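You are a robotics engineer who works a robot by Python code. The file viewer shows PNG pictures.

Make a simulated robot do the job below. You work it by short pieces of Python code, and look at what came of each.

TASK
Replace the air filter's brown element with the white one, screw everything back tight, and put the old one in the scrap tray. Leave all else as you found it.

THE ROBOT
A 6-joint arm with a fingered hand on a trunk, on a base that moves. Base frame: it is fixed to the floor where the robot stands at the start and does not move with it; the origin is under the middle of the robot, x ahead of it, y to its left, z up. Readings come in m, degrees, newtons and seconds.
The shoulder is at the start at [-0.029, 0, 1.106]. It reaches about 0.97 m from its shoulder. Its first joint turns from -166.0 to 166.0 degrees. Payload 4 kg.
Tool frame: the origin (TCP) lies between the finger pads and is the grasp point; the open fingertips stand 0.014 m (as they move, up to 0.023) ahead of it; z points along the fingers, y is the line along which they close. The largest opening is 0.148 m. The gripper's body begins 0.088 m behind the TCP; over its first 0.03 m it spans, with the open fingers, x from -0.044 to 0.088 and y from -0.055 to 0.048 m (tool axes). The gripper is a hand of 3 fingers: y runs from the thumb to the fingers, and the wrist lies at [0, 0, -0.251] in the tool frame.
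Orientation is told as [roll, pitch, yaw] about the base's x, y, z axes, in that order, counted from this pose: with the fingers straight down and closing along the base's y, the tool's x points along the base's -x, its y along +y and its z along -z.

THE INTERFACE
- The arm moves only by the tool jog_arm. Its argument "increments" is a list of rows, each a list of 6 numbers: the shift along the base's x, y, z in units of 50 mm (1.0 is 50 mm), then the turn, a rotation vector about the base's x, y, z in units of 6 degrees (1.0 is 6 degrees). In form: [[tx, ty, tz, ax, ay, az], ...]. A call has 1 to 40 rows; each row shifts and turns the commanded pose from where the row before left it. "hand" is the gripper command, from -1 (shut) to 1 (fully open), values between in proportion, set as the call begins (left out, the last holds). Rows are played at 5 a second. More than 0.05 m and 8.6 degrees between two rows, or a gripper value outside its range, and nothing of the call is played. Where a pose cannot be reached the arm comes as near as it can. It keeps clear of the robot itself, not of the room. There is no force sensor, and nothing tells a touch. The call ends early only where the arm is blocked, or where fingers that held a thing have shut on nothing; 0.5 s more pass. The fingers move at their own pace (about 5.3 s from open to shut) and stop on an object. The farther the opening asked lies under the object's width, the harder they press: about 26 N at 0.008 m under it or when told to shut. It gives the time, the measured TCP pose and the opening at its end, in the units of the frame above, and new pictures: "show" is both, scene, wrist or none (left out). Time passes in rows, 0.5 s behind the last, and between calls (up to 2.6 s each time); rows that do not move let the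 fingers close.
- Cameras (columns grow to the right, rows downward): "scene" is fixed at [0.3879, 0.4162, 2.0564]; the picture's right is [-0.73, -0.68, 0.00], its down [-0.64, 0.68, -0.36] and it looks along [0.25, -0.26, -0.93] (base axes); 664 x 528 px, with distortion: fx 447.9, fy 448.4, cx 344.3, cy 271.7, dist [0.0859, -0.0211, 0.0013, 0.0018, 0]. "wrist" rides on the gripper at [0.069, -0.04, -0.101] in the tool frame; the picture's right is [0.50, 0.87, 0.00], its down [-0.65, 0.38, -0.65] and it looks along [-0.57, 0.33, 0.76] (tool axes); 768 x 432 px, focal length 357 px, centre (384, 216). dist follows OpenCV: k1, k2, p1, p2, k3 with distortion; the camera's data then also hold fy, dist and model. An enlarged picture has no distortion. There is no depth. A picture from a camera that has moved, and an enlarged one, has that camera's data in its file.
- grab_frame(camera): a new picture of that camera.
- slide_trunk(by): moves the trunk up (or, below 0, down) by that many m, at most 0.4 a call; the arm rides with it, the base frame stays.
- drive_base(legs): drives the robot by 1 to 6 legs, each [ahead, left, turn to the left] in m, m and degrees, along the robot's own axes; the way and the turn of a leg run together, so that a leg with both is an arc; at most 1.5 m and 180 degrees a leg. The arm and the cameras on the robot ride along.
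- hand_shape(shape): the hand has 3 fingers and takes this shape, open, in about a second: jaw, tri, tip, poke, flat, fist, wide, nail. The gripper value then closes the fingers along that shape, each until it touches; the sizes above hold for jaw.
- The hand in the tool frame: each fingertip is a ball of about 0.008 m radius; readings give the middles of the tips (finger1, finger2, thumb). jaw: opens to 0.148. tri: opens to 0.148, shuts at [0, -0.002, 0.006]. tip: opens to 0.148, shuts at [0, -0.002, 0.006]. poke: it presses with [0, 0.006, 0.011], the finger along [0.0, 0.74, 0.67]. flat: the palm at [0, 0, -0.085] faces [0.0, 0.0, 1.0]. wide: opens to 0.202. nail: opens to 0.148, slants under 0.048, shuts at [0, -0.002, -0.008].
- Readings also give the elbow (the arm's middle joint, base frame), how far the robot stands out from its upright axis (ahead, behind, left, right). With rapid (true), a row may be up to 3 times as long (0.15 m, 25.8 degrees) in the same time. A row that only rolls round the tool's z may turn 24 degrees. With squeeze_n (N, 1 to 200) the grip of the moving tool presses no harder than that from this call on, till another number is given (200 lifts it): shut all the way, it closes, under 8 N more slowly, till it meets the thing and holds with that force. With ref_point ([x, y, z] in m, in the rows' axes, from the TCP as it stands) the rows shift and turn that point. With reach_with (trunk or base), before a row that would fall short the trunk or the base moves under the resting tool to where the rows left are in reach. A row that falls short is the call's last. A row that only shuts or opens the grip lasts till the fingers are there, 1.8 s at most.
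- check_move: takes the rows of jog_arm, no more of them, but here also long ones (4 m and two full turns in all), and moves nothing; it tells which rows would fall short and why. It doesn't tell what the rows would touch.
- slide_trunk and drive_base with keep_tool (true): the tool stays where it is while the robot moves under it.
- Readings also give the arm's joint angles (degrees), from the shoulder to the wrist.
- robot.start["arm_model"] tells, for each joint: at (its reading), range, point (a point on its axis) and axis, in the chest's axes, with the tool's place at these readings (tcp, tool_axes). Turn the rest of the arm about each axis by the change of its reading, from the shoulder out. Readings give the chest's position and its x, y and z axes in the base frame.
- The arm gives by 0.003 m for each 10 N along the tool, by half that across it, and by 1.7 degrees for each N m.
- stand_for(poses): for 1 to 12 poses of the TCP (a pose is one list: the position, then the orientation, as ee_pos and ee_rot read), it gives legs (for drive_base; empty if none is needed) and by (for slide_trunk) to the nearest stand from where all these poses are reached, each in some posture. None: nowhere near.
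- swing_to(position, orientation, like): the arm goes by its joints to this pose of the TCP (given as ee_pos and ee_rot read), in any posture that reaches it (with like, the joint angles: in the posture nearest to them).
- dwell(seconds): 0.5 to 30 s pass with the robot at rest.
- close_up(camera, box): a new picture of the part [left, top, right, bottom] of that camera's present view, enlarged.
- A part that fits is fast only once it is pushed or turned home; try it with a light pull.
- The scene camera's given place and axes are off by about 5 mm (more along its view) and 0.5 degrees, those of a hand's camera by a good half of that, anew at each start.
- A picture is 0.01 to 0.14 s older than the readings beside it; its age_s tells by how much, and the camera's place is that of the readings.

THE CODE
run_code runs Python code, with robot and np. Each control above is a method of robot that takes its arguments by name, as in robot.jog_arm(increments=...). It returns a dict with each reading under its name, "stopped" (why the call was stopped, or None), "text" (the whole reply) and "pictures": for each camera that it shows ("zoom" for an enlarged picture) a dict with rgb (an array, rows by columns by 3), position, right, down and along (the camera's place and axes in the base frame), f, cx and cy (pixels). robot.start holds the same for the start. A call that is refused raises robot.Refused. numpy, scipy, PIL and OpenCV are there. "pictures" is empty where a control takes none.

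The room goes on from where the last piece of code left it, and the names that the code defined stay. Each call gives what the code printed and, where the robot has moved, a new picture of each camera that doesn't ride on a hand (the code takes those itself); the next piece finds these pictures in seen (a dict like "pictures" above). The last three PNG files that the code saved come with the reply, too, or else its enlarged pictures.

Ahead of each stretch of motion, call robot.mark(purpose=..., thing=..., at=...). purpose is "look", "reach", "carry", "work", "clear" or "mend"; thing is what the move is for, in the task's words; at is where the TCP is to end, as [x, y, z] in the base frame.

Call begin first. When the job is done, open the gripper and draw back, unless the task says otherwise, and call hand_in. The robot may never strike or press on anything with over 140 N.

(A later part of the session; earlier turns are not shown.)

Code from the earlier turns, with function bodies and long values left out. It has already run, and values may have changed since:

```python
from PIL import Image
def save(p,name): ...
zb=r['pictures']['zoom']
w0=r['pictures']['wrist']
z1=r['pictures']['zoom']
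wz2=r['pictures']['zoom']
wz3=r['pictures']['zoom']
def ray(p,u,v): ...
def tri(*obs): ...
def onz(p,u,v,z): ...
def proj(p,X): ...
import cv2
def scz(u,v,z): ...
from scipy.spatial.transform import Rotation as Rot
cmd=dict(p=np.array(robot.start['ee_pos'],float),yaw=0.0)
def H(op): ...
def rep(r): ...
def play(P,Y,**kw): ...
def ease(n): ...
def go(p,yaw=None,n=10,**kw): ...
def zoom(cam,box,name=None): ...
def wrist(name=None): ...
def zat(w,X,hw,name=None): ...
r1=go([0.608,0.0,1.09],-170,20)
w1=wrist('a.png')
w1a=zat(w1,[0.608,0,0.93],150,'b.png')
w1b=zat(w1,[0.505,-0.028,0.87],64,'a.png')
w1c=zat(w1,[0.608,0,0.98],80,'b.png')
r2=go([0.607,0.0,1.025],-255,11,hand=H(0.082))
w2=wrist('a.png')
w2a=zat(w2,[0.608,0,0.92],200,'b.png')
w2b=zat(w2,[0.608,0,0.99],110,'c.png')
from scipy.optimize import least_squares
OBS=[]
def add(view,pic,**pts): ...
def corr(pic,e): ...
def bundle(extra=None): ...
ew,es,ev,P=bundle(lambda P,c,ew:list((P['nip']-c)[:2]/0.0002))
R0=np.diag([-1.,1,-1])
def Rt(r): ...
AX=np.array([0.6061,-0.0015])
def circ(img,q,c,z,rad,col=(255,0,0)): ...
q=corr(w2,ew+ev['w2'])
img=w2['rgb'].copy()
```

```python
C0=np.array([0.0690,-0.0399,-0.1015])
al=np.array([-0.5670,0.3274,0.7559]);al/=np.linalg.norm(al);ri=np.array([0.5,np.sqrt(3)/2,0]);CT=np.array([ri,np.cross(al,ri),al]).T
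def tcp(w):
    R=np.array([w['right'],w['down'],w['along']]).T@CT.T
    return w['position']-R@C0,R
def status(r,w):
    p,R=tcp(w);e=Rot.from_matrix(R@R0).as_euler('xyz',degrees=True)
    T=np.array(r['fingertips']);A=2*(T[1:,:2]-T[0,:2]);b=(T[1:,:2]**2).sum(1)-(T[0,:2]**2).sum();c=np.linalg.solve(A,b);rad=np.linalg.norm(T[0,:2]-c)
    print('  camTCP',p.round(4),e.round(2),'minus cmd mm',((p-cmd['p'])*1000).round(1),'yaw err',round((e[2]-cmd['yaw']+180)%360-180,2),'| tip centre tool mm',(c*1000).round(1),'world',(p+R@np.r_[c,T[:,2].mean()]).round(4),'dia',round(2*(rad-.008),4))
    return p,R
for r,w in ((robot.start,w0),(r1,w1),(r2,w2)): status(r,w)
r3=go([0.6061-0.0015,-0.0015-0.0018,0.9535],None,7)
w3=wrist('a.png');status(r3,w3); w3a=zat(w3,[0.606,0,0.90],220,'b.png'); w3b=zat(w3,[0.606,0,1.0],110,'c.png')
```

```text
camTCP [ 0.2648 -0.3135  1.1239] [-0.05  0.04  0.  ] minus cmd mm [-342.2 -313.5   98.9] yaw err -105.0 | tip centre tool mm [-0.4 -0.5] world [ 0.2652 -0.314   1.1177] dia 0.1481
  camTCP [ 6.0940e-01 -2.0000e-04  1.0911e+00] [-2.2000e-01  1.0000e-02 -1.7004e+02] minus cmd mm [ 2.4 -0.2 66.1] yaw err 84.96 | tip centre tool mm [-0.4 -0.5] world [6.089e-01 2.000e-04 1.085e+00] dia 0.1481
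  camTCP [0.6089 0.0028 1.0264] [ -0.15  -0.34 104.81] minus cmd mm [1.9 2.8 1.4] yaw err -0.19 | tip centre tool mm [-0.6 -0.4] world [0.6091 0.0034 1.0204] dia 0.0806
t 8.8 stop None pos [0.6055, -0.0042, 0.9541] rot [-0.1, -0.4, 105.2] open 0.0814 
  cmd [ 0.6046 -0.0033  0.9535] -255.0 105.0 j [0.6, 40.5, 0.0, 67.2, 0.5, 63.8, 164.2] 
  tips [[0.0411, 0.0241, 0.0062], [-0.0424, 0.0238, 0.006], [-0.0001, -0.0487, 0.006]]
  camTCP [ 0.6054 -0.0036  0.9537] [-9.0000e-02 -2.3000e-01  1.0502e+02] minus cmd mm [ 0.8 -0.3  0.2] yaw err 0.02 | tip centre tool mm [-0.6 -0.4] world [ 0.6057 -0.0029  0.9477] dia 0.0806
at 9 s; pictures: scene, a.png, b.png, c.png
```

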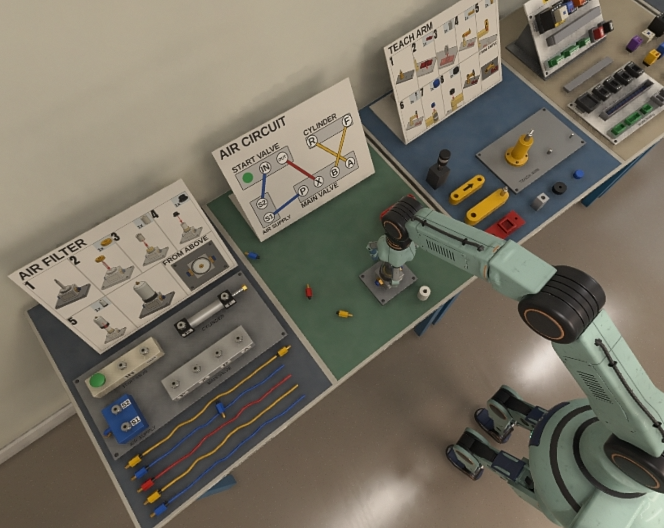

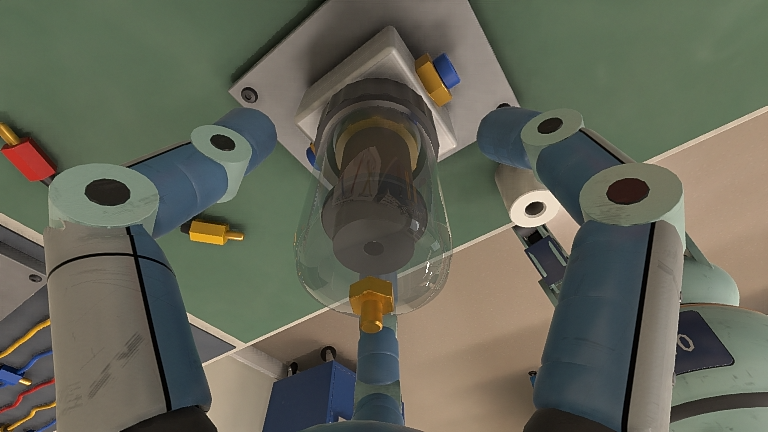

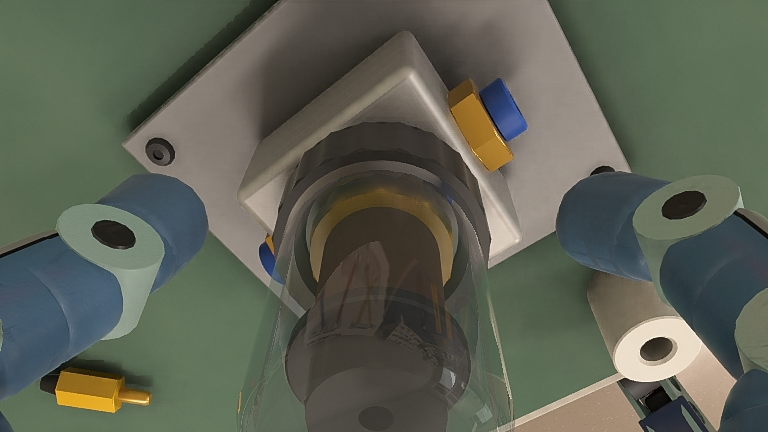

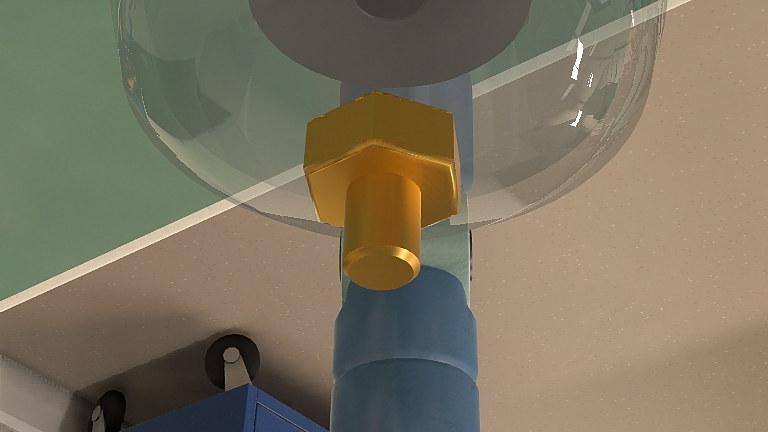

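```python
add('w3',w3a,sFP=(159,154),white=(658,350));add('w3',w3b,nip=(381,272))
EX=lambda P,c,ew:list((P['nip']-c)[:2]/0.0002)
ew,es,ev,P=bundle(EX)
AX=P['nip'][:2].copy()
robot.mark(purpose='reach',thing='air filter bowl',at=[AX[0],AX[1],0.954])
tgt=np.array([AX[0]-0.0007,AX[1]-0.0002,0.9535])
r4=play([tgt]*7,[cmd['yaw']]*7,hand=-1)
w4=wrist('a.png');status(r4,w4); w4a=zat(w4,[0.606,0,0.90],130,'b.png'); w4b=zat(w4,[0.606,0,1.0],110,'c.png')
```

```text
cost 8.84638890615184 ew [ 2.2 -3.3 -3. ] [0.1  0.16 0.2 ] +- [0.6 1.9 2.1] es [-0.1  2.6 -0.8] [ 0.29  0.11 -0.09]
nip [ 0.6058 -0.0017  1.0031] [0.4 0.5 2.9]
sFM [ 0.6422 -0.0646  0.8616] [0.6 0.6 3.1]
sFP [0.6602 0.046  0.8616] [0.6 0.7 3.1]
sNM [ 0.5514 -0.0495  0.8617] [0.5 0.5 3.1]
sNP [0.5695 0.0611 0.8616] [0.5 0.6 3.1]
white [ 0.5    -0.0305  0.889 ] [0.5 0.4 3. ]
plate centre [ 0.6058 -0.0017  0.8616]
w0 [-0. -0. -0.] [ 0.  0. -0.]
w1 [ 0.1 -0.2  0.1] [0.03 0.01 0.  ]
w2 [ 0.6 -0.3 -0. ] [0.01 0.05 0.01]
w3 [-0.5  0.5 -0.1] [-0.04 -0.05  0.  ]
t 10.7 stop None pos [0.6064, -0.0028, 0.9517] rot [-0.1, -0.3, 105.1] open 0.046 
  cmd [ 0.6051 -0.0019  0.9535] -255.0 105.0 j [0.3, 40.6, 0.0, 67.0, 0.5, 63.8, 164.4] 
  tips [[0.0271, 0.0167, 0.0053], [-0.0268, 0.0159, 0.0064], [-0.0003, -0.0296, 0.0054]]
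  camTCP [ 6.075e-01 -8.000e-04  9.530e-01] [ -0.14  -0.32 105.09] minus cmd mm [ 2.4  1.1 -0.5] yaw err 0.09 | tip centre tool mm [0.4 1.3] world [ 0.6064 -0.0014  0.9473] dia 0.0457
at 11 s; pictures: scene, a.png, b.png, c.png
```

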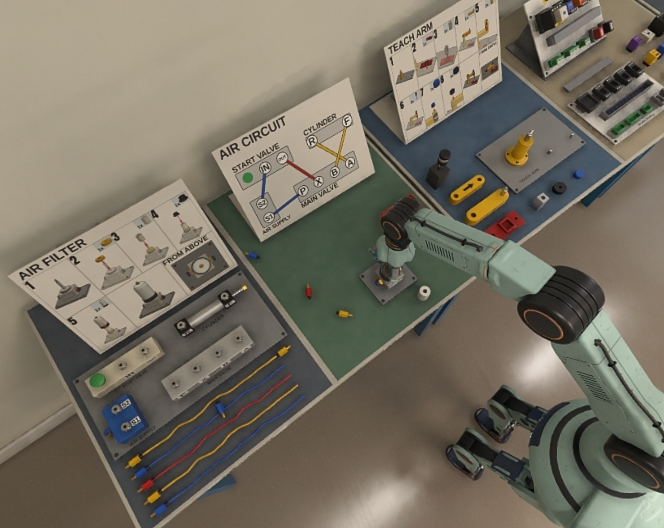

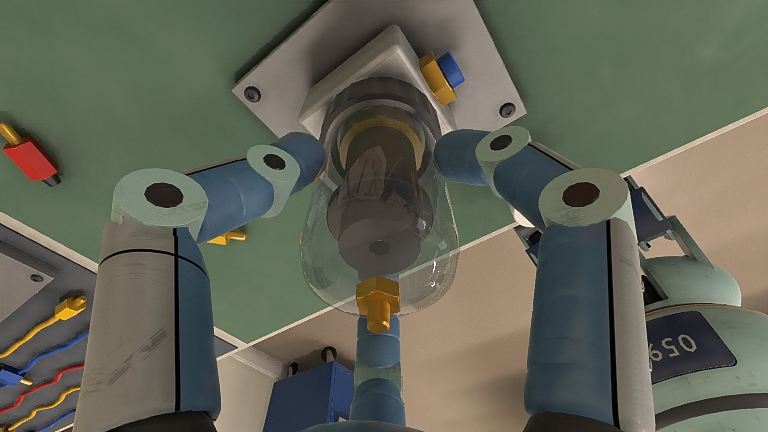

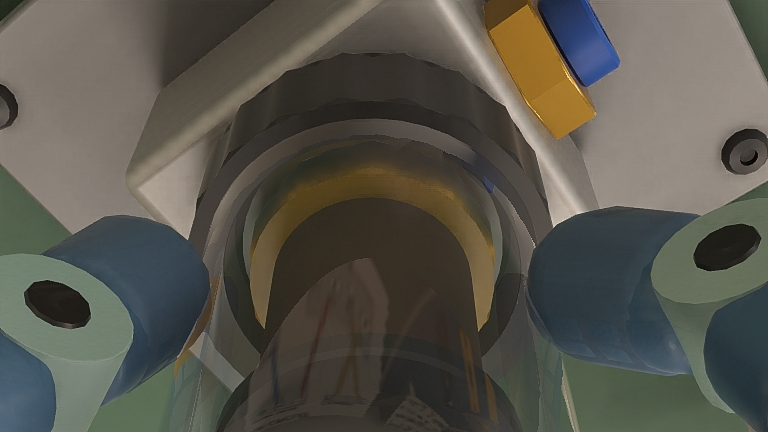

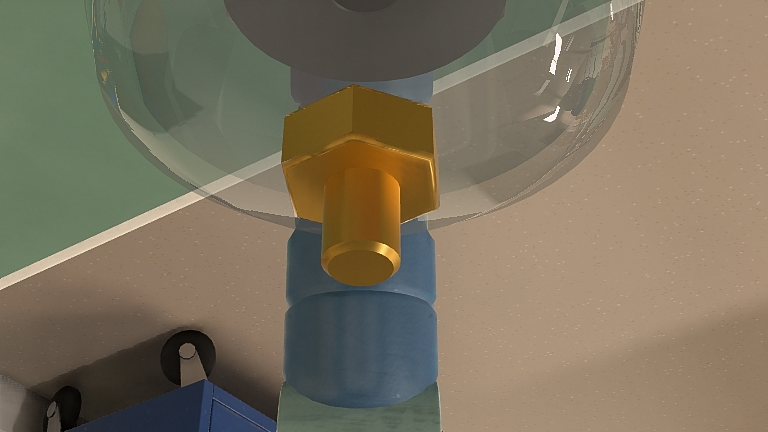

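```python
BOXN=[300,250,460,340]
n4=zoom('wrist',BOXN,'n4.png')
robot.mark(purpose='work',thing='air filter bowl',at=[AX[0],AX[1],0.956])
def turn(steps,dz=0,dxy=(0,0),**kw):
    s=np.cumsum(steps);l=s/s[-1]
    return play(cmd['p']+np.outer(l,[dxy[0],dxy[1],dz]),cmd['yaw']+s,**kw)
try:
    r5=turn([4,8,12,16,16,16,16,16,16,16,16,13],dz=0.0012,dxy=(0,0))
except robot.Refused as e:
    print(e); r5=turn([3.5]+[8.5]*19,dz=0.0012,dxy=(-0.0005,0))
w5=wrist('a.png');status(r5,w5); w5a=zoom('wrist',[200,20,560,222],'b.png'); n5=zoom('wrist',BOXN)
Image.fromarray(np.vstack([n4['rgb'],n5['rgb']])).save('c.png')
```

```text
t 13.5 stop None pos [0.6049, -0.0028, 0.9551] rot [-0.2, 0.0, -90.0] open 0.0453 
  cmd [ 0.6051 -0.0019  0.9547] -90.0 -90.0 j [0.3, 40.5, 0.0, 67.1, 0.1, 64.0, -0.4] 
  tips [[0.027, 0.0151, 0.0048], [-0.026, 0.0154, 0.0052], [-0.0004, -0.0288, 0.0054]]
  camTCP [ 0.6045 -0.0031  0.9546] [ -0.25   0.23 -90.03] minus cmd mm [-0.6 -1.2 -0.1] yaw err -0.03 | tip centre tool mm [0.4 1.2] world [ 0.6057 -0.0027  0.9494] dia 0.044
at 14 s; pictures: scene, a.png, b.png, c.png
```

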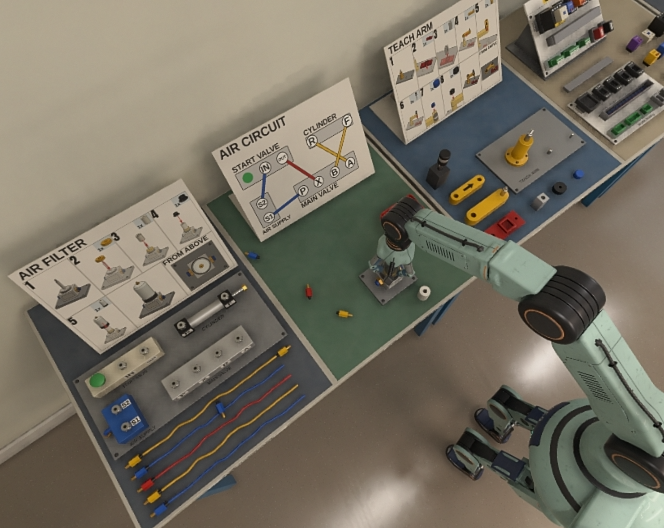

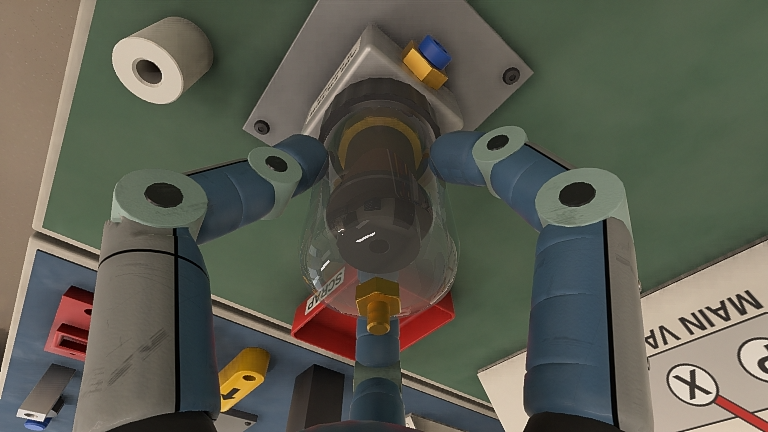

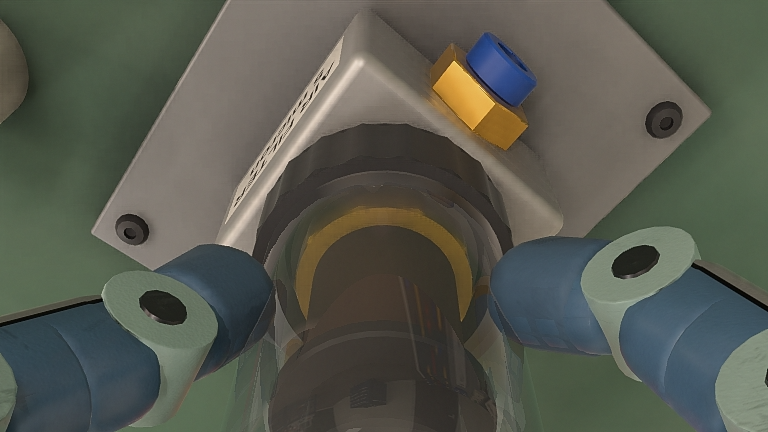

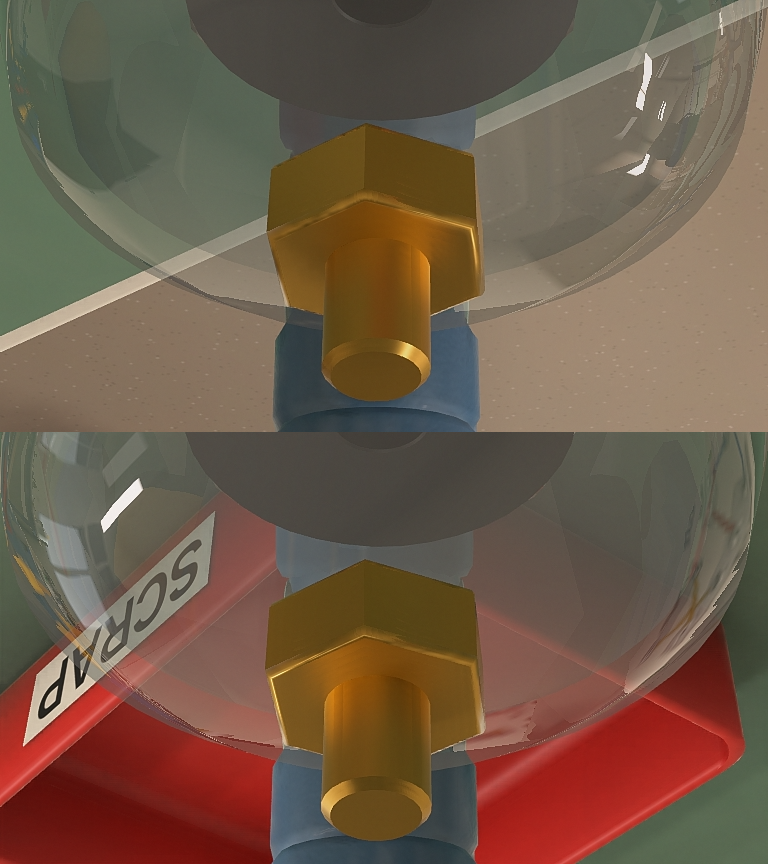

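```python
add('w5',w5a,sNM=(131,232),sFP=(666,122))
w5w=zat(w5,P['white'],90,'w5w.png')
r6=turn([8,14,18,18,18,18,18,18,18,12,8],dz=0.0026)
w6=wrist('a.png');status(r6,w6); w6a=zoom('wrist',[200,20,560,222]); n6=zoom('wrist',BOXN)
Image.fromarray(np.vstack([w5w['rgb'],w6a['rgb']])).save('b.png')
Image.fromarray(np.vstack([n5['rgb'],n6['rgb']])).save('c.png')
```

```text
t 16.1 stop None pos [0.6067, -0.0031, 0.9557] rot [0.3, 0.1, 77.9] open 0.045 
  cmd [ 0.6051 -0.0019  0.9573] 78.0 78.0 j [0.2, 40.6, 0.0, 66.5, 0.0, 64.5, -168.1] 
  tips [[0.027, 0.0151, 0.0048], [-0.0256, 0.0147, 0.0057], [-0.0004, -0.0288, 0.0054]]
  camTCP [ 0.6073 -0.0013  0.9569] [ 0.11  0.15 77.86] minus cmd mm [ 2.2  0.6 -0.4] yaw err -0.14 | tip centre tool mm [0.8 0.9] world [ 0.6062 -0.0019  0.9516] dia 0.0435
at 16 s; pictures: scene, a.png, b.png, c.png
```

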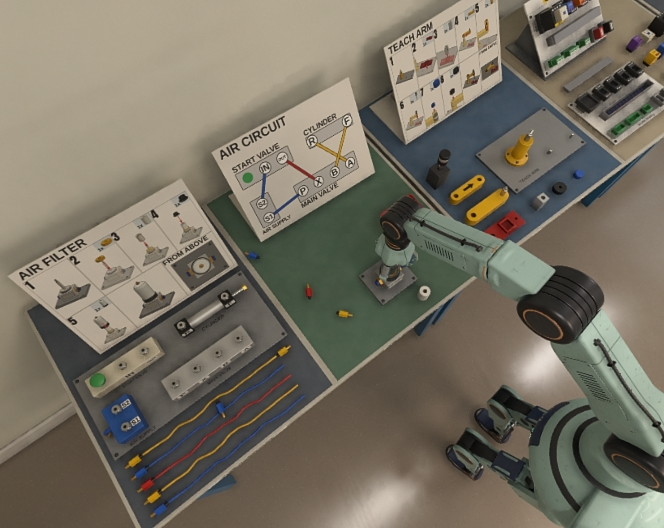

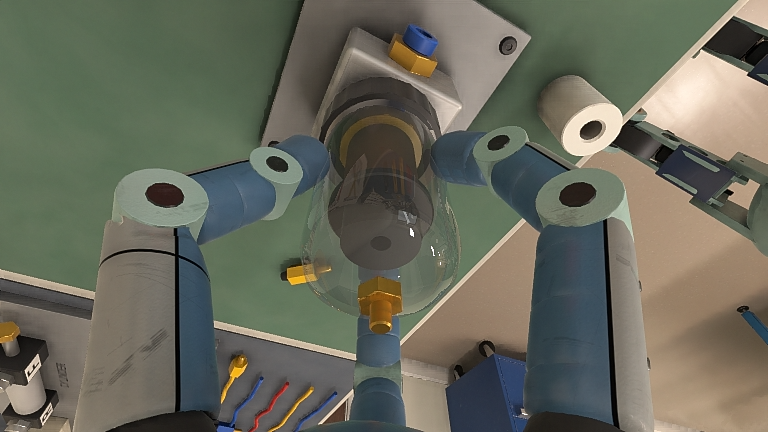

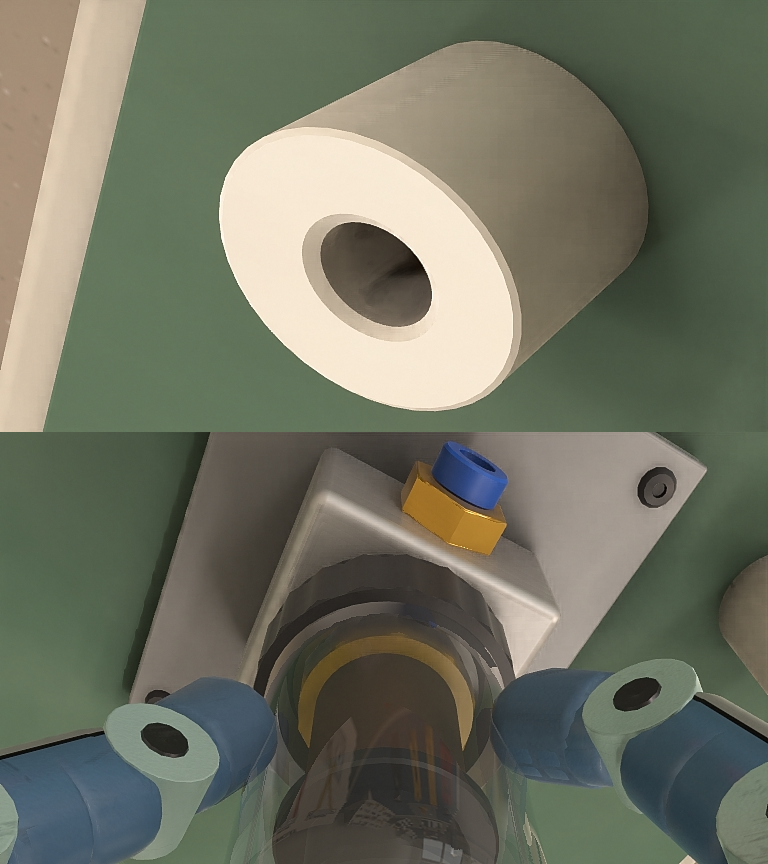

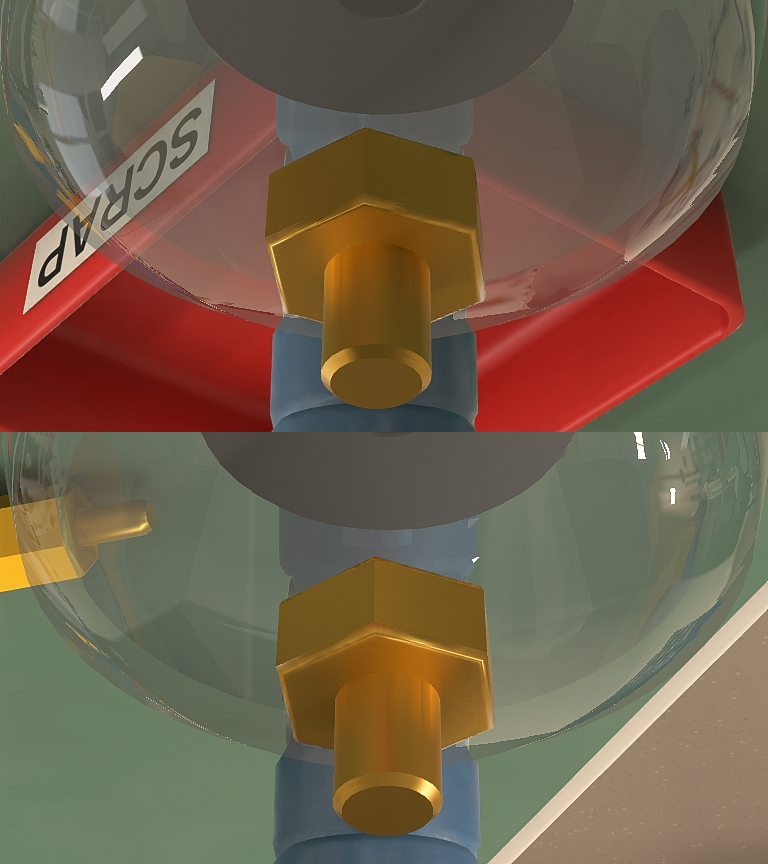

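```python
add('w6',w6a,sNM=(659,57)); add('w5',w5w,white=(369,275))
def prof(total,vmax=18,acc=6):
    a=abs(total);n=1
    while True:
        s=np.minimum(np.minimum(np.arange(1,n+1),np.arange(n,0,-1))*acc,vmax).astype(float)
        if s.sum()>=a: return list(np.sign(total)*s*a/s.sum())
        n+=1
def rewind(total,op,dz=0,dxy=(0,0)):
    return turn([0]+prof(total,23.5,8),dz=dz,dxy=dxy,hand=H(op))
def grip(**kw): return play([cmd['p']],[cmd['yaw']],hand=-1,**kw)
robot.mark(purpose='reach',thing='air filter bowl',at=[AX[0],AX[1],0.956])
r7=rewind(-334,0.066,dz=-0.0015)
w7=wrist();status(r7,w7);n7=zoom('wrist',BOXN)
r8=grip()
w8=wrist('a.png');status(r8,w8);n8=zoom('wrist',BOXN)
Image.fromarray(np.vstack([n7['rgb'],n8['rgb']])).save('c.png')
```

```text
t 20.9 stop None pos [0.6051, -0.0031, 0.956] rot [-0.1, -0.2, 103.8] open 0.0663 
  cmd [ 0.6051 -0.0019  0.9558] -256.0 104.0 j [0.4, 40.3, 0.0, 67.1, 0.3, 64.0, 165.7] 
  tips [[0.0357, 0.0195, 0.0057], [-0.0363, 0.0208, 0.0051], [0.0, -0.0411, 0.0061]]
  camTCP [ 0.6053 -0.0025  0.9565] [ -0.11  -0.18 103.78] minus cmd mm [ 0.2 -0.7  0.7] yaw err -0.22 | tip centre tool mm [-0.7  0.1] world [ 0.6051 -0.0019  0.9509] dia 0.0664
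t 22.8 stop None pos [0.6055, -0.0027, 0.9555] rot [0.0, -0.2, 104.2] open 0.0457 
  cmd [ 0.6051 -0.0019  0.9558] -256.0 104.0 j [0.4, 40.4, 0.0, 67.1, 0.3, 64.1, 165.4] 
  tips [[0.0258, 0.0155, 0.0046], [-0.0256, 0.0159, 0.0059], [-0.0002, -0.0295, 0.0049]]
  camTCP [ 0.6067 -0.0034  0.9556] [-9.00e-02 -9.00e-02  1.04e+02] minus cmd mm [ 1.6 -1.5 -0.2] yaw err 0.0 | tip centre tool mm [-0.   0.4] world [ 0.6063 -0.0035  0.9505] dia 0.0438
at 23 s; pictures: scene, a.png, c.png
```

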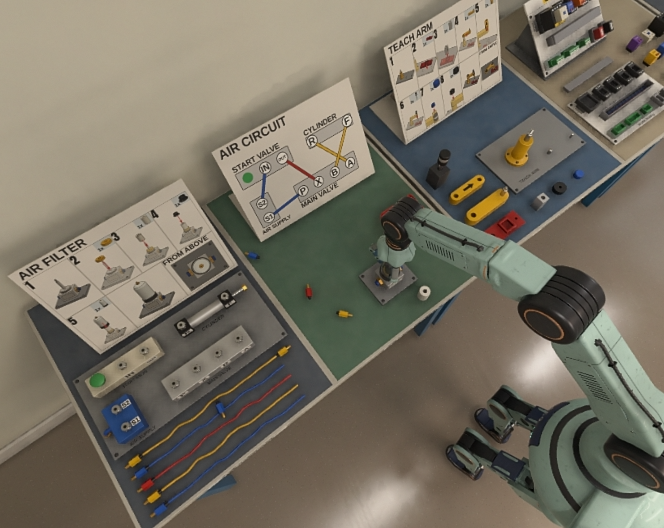

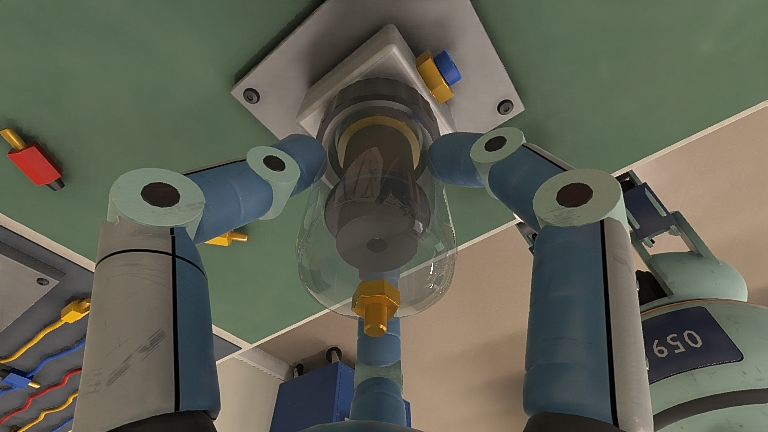

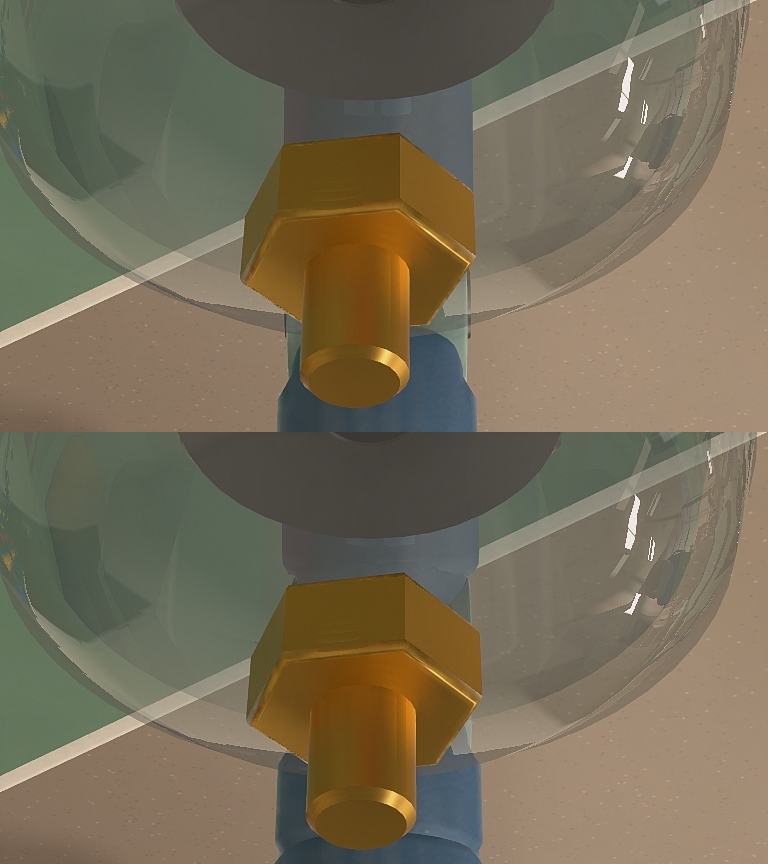

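```python
robot.mark(purpose='work',thing='air filter bowl',at=[AX[0],AX[1],0.961])
r9=turn(prof(180),dz=0.0032)
w9=wrist('a.png');status(r9,w9);n9=zoom('wrist',BOXN)
Image.fromarray(np.vstack([n8['rgb'],n9['rgb']])).save('c.png')
```

```text
t 25.6 stop None pos [0.6049, -0.0025, 0.9577] rot [-0.1, -0.1, -75.9] open 0.0457 
  cmd [ 0.6051 -0.0019  0.959 ] -76.0 -76.0 j [0.2, 40.2, 0.0, 67.1, -0.1, 64.2, -14.3] 
  tips [[0.0258, 0.0155, 0.0046], [-0.0268, 0.0151, 0.006], [-0.0002, -0.0295, 0.0049]]
  camTCP [ 0.6065 -0.0029  0.958 ] [-1.700e-01 -7.000e-02 -7.584e+01] minus cmd mm [ 1.4 -1.1 -1. ] yaw err 0.16 | tip centre tool mm [-0.4  0.6] world [ 0.6072 -0.0032  0.9528] dia 0.0442
at 26 s; pictures: scene, a.png, c.png
```

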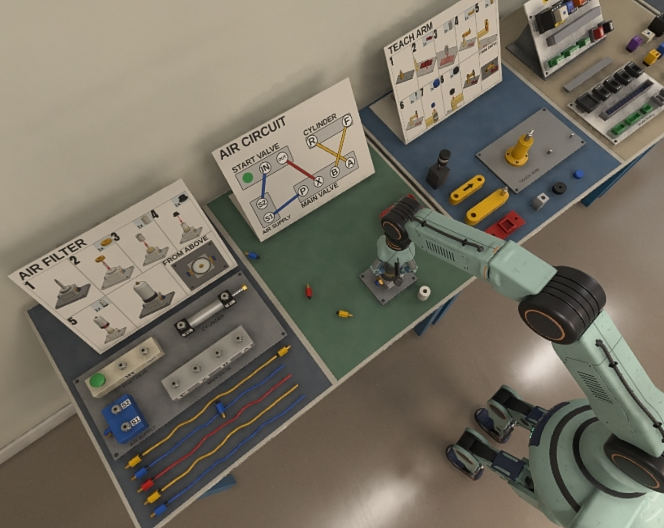

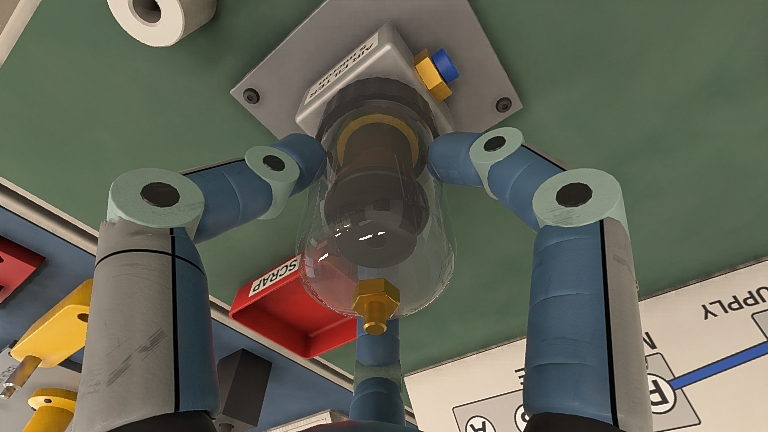

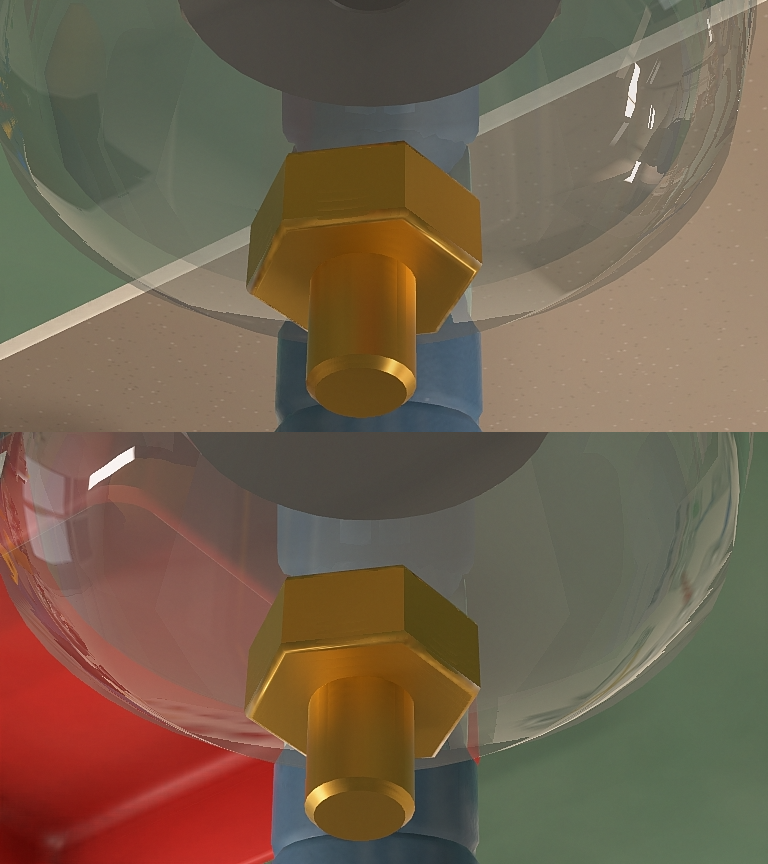

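```python
r10=turn(prof(155),dz=0.0012)
w10=wrist('a.png');status(r10,w10);n10=zoom('wrist',BOXN)
Image.fromarray(np.vstack([n9['rgb'],n10['rgb']])).save('c.png')
```

```text
t 28.1 stop None pos [0.6051, -0.0025, 0.9582] rot [0.3, 0.0, 79.1] open 0.0455 
  cmd [ 0.6051 -0.0019  0.9602] 79.0 79.0 j [0.3, 40.5, 0.0, 66.4, 0.1, 64.9, -169.4] 
  tips [[0.0258, 0.0155, 0.0046], [-0.0268, 0.0151, 0.006], [-0.0002, -0.0288, 0.0055]]
  camTCP [ 0.6063 -0.0014  0.9581] [2.70e-01 5.00e-02 7.91e+01] minus cmd mm [ 1.2  0.5 -2.1] yaw err 0.1 | tip centre tool mm [-0.4  1.1] world [ 6.053e-01 -8.000e-04  9.528e-01] dia 0.0438
at 28 s; pictures: scene, a.png, c.png
```

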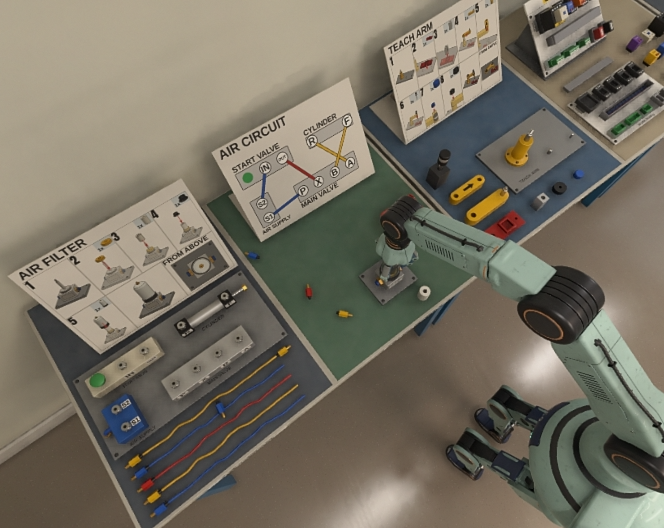

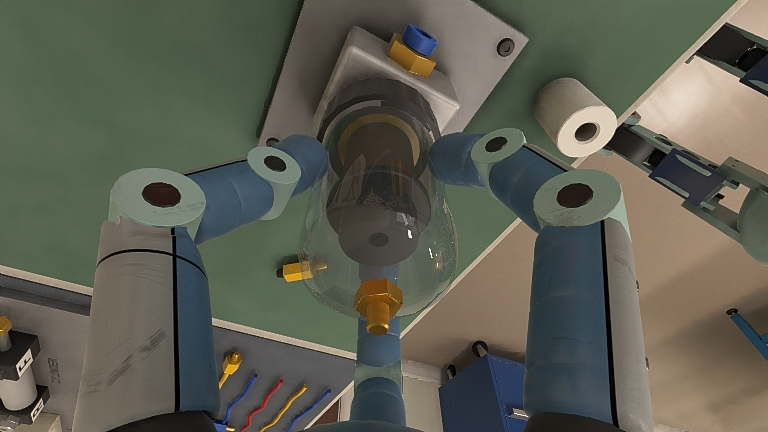

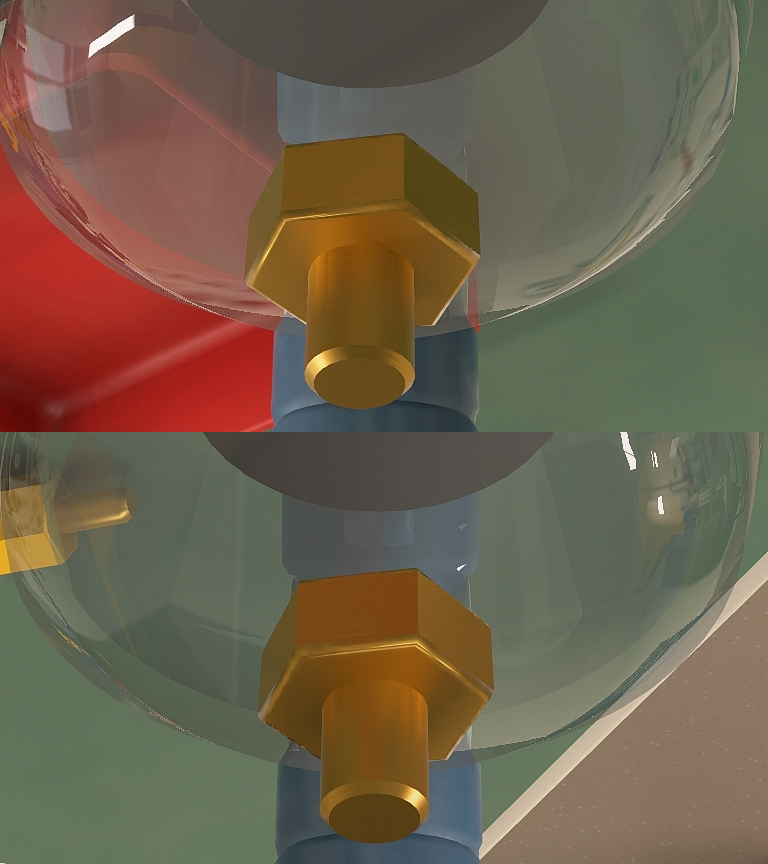

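```python
robot.mark(purpose='reach',thing='air filter bowl',at=[AX[0],AX[1],0.958])
r11=rewind(-337,0.066,dz=-0.002)
r12=grip()
w12=wrist();status(r12,w12);n12=zoom('wrist',BOXN)
robot.mark(purpose='work',thing='air filter bowl',at=[AX[0],AX[1],0.963])
r13=turn(prof(150),dz=0.0035)
w13=wrist('a.png');status(r13,w13);n13=zoom('wrist',BOXN)
Image.fromarray(np.vstack([n12['rgb'],n13['rgb']])).save('c.png')
```

```text
t 33.3 stop None pos [0.6054, -0.0035, 0.9594] rot [-0.1, 0.2, 102.1] open 0.0668 
  cmd [ 0.6051 -0.0019  0.9582] -258.0 102.0 j [0.2, 40.1, 0.0, 66.9, -0.1, 64.3, 167.8] 
  tips [[0.0362, 0.0209, 0.0061], [-0.0369, 0.0212, 0.0059], [0.0001, -0.0395, 0.0048]]
t 34.8 stop None pos [0.6052, -0.003, 0.9575] rot [-0.1, 0.2, 102.1] open 0.0484 
  cmd [ 0.6051 -0.0019  0.9582] -258.0 102.0 j [0.2, 40.2, 0.0, 66.9, -0.1, 64.2, 167.8] 
  tips [[0.0252, 0.0147, 0.0047], [-0.0269, 0.0142, 0.0051], [0.0, -0.029, 0.0051]]
  camTCP [ 0.6059 -0.0021  0.9591] [-5.0000e-02  1.6000e-01  1.0204e+02] minus cmd mm [ 0.8 -0.2  0.9] yaw err 0.04 | tip centre tool mm [-0.7  0.5] world [ 0.6053 -0.0015  0.9541] dia 0.0431
t 37.4 stop None pos [0.6069, -0.003, 0.9616] rot [0.0, 0.1, -107.7] open 0.0483 
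  cmd [ 0.6051 -0.0019  0.9617] -108.0 -108.0 j [0.3, 40.1, 0.0, 66.5, 0.0, 64.9, 17.4] 
  tips [[0.0252, 0.0147, 0.0047], [-0.0269, 0.0142, 0.0051], [-0.0005, -0.0288, 0.0036]]
  camTCP [ 0.6066 -0.0022  0.9626] [-8.0000e-02  5.0000e-02 -1.0773e+02] minus cmd mm [ 1.5 -0.4  0.9] yaw err 0.27 | tip centre tool mm [-0.7  0.7] world [ 0.607  -0.0031  0.9581] dia 0.0429
at 37 s; pictures: scene, a.png, c.png
```

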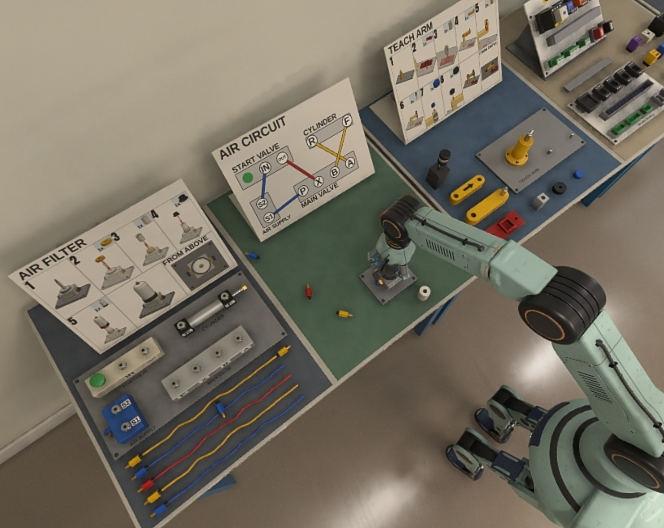

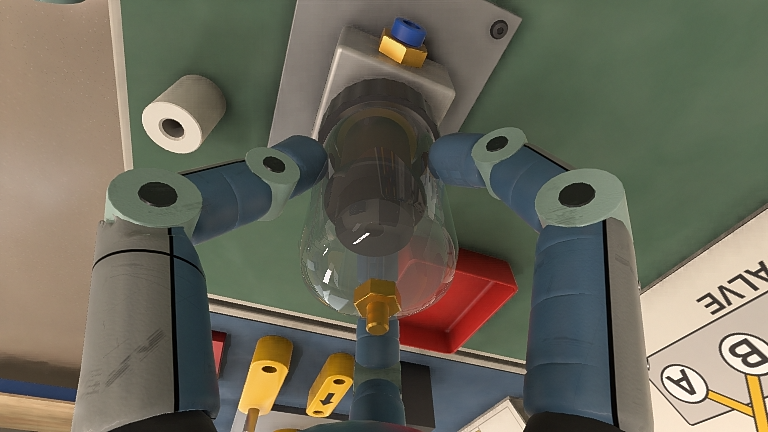

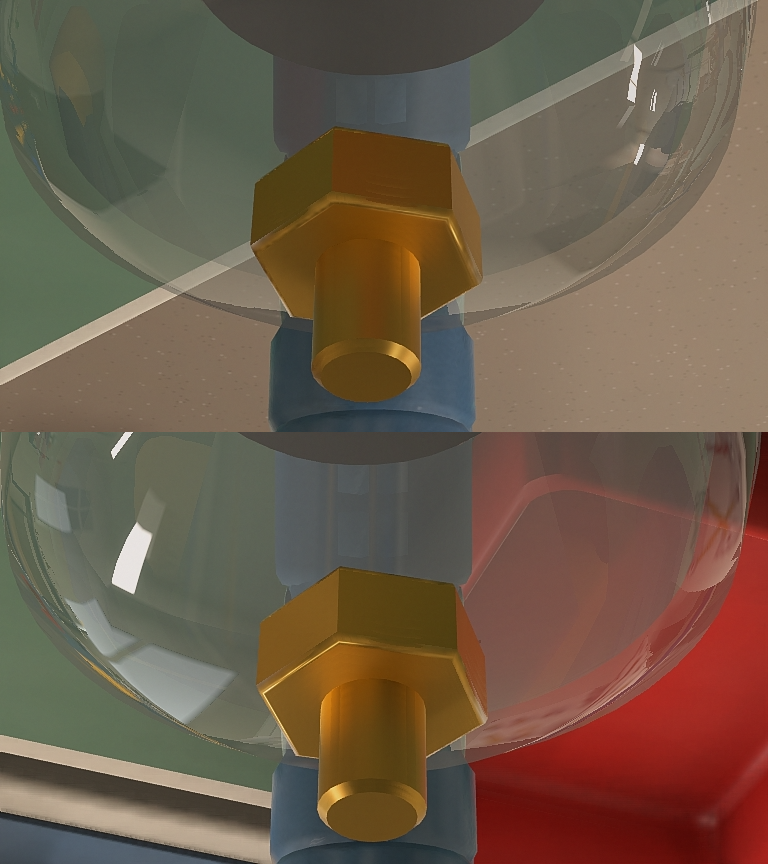

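```python
ew,es,ev,P=bundle(EX)
def Q(p,v=None): return corr(p,ew+(ev[v] if v else 0))
WH=P['white'].copy()
q=Q(w5w,'w5');img=w5w['rgb'].copy()
for z,rad in [(WH[2],0.0143),(WH[2],0.0065),(0.850,0.015)]: circ(img,q,WH,z,rad)
q=Q(wz3,'w0');img2=wz3['rgb'].copy()
for z,rad in [(WH[2],0.0143),(0.850,0.015)]: circ(img2,q,WH,z,rad)
Image.fromarray(np.vstack([img,img2])).save('a.png')
print('mat corner',tri((Q(w0,'w0'),380,182),(Q(w1,'w1'),421,255)),tri((Q(w2,'w2'),266,290),(Q(w3,'w3'),245,343)))
print('yellow plug',onz(Q(w3),182,226,0.857),onz(Q(w3),244,237,0.857),'corner',onz(Q(w2),266,290,0.85))
b13=zoom('wrist',[280,50,480,162]);q=Q(b13);img=b13['rgb'].copy()
for z,rad in [(0.9066,0.0285),(0.9246,0.0285)]: circ(img,q,AX,z,rad)
Image.fromarray(np.vstack([img,b13['rgb']])).save('b.png')
```

```text
cost 13.196678837602505 ew [ 2.5 -3.  -3. ] [0.08 0.14 0.31] +- [0.4 1.9 2.1] es [ 0.3  2.  -0.2] [ 0.27  0.12 -0.18]
nip [ 0.6057 -0.0021  1.0036] [0.3 0.3 2.9]
sFM [ 0.642  -0.0649  0.8622] [0.4 0.4 3. ]
sFP [0.6599 0.0457 0.8621] [0.4 0.4 3. ]
sNM [ 0.5514 -0.05    0.8623] [0.3 0.3 3. ]
sNP [0.5695 0.0607 0.8622] [0.4 0.4 3. ]
white [ 0.5001 -0.0309  0.8899] [0.4 0.3 2.9]
plate centre [ 0.6057 -0.0021  0.8622]
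w0 [-0.  -0.1 -0. ] [ 0.02 -0.   -0.01]
w1 [-0.  -0.   0.1] [ 0.01  0.02 -0.02]
w2 [ 0.6 -0.5 -0.1] [ 0.03  0.05 -0.01]
w3 [-0.5  0.5 -0.2] [-0.04 -0.04 -0.01]
w5 [ 0.1 -0.1  0.1] [-0.   -0.02  0.06]
w6 [-0.   0.1  0.1] [-0.02 -0.    0.  ]
mat corner (array([ 0.4254, -0.2241,  0.8483]), [0.0014, 0.0014]) (array([0.5131, 0.3064, 0.8474]), [0.0003, 0.0003])
yellow plug [0.642  0.1707 0.857 ] [0.6029 0.1481 0.857 ] corner [0.5149 0.3048 0.85  ]
at 37 s; pictures: a.png, b.png
```

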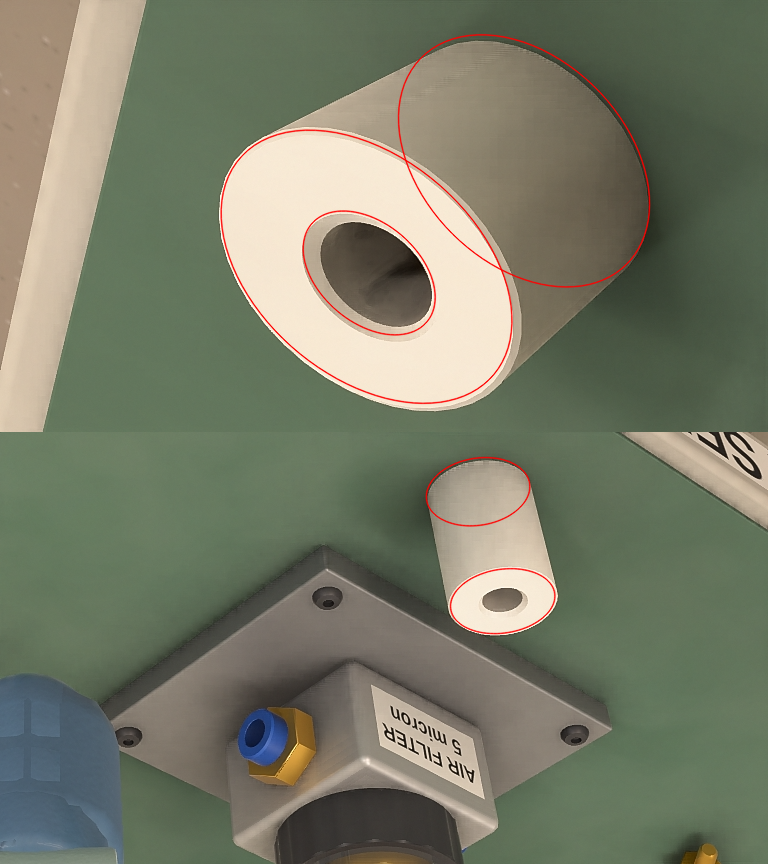

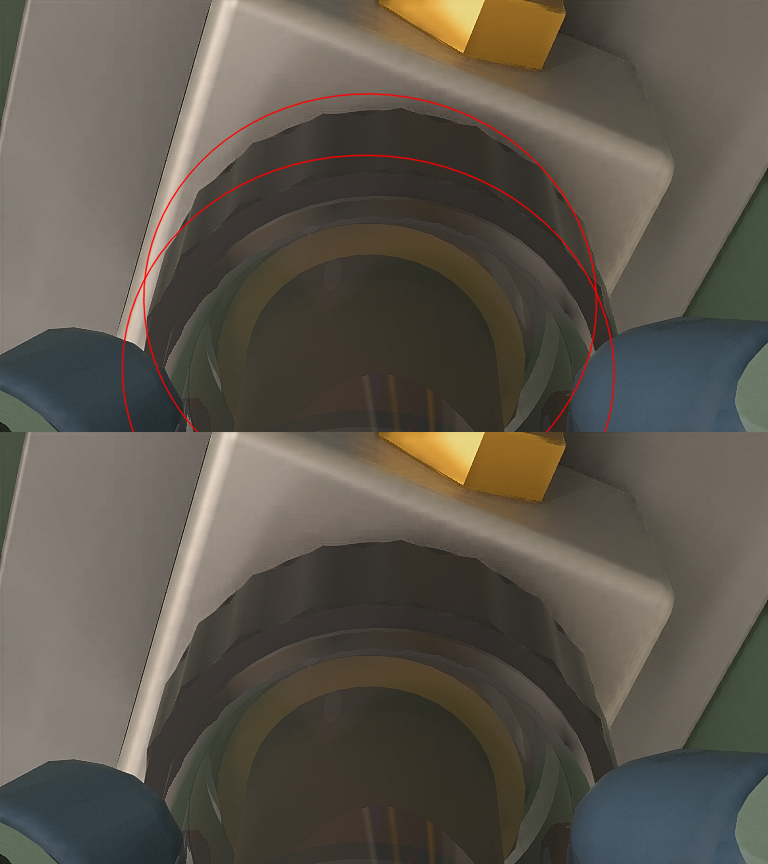

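```python
AX=np.array([0.6058,-0.0021])
def ss(t): t=np.clip(t,0,1); return t*t*(3-2*t)
def arch(p,ztop,yaw=None,up=8,over=9,down=10,o1=1,o2=3,yr=None,dry=False,**kw):
    p=np.array(p,float);p0=cmd['p'];yaw=cmd['yaw'] if yaw is None else yaw
    a=max(up-o1,0);b=a+over-o2;n=max(b+down,a+over);k=np.arange(1,n+1)
    xy=p0[:2]+np.outer(ss((k-a)/over),p[:2]-p0[:2])
    z=p0[2]+(ztop-p0[2])*ss(k/max(up,1))+(p[2]-ztop)*ss((k-b)/max(down,1))
    y0,y1=(a,a+over) if yr is None else (yr[0],n+yr[1])
    Y=cmd['yaw']+(yaw-cmd['yaw'])*np.clip((k-y0)/(y1-y0),0,1)
    if dry: print(np.c_[xy,z,Y].round(3)); return
    return play(np.c_[xy,z],Y,**kw)
np.set_printoptions(suppress=True,linewidth=160)
BOWL=np.array([0.542,0.135])
robot.mark(purpose='carry',thing='air filter bowl',at=[0.542,0.135,0.9035])
r14=arch([*BOWL,0.9035],1.052,yaw=-160,up=9,over=8,down=12,o1=1,o2=4)
w14=wrist('a.png');status(r14,w14);n14=zoom('wrist',BOXN);b14=zoom('wrist',[280,50,480,162])
Image.fromarray(np.vstack([b14['rgb'],n14['rgb']])).save('c.png')
zoom('scene',[320,270,430,370],'b.png');
```

```text
t 42.7 stop None pos [0.541, 0.1345, 0.9055] rot [0.0, -0.1, -159.9] open 0.0484 
  cmd [0.542  0.135  0.9035] -160.0 -160.0 j [-13.7, 37.0, 0.0, 83.4, -2.6, 51.4, 85.2] 
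  tips [[0.0252, 0.0147, 0.0047], [-0.0272, 0.0164, 0.0055], [-0.0005, -0.0288, 0.0036]]
  camTCP [0.5416 0.1344 0.9059] [  -0.01   -0.   -160.01] minus cmd mm [-0.4 -0.6  2.4] yaw err -0.01 | tip centre tool mm [-1.5  1.1] world [0.5406 0.1329 0.9013] dia 0.0439
at 43 s; pictures: scene, a.png, c.png, b.png
```

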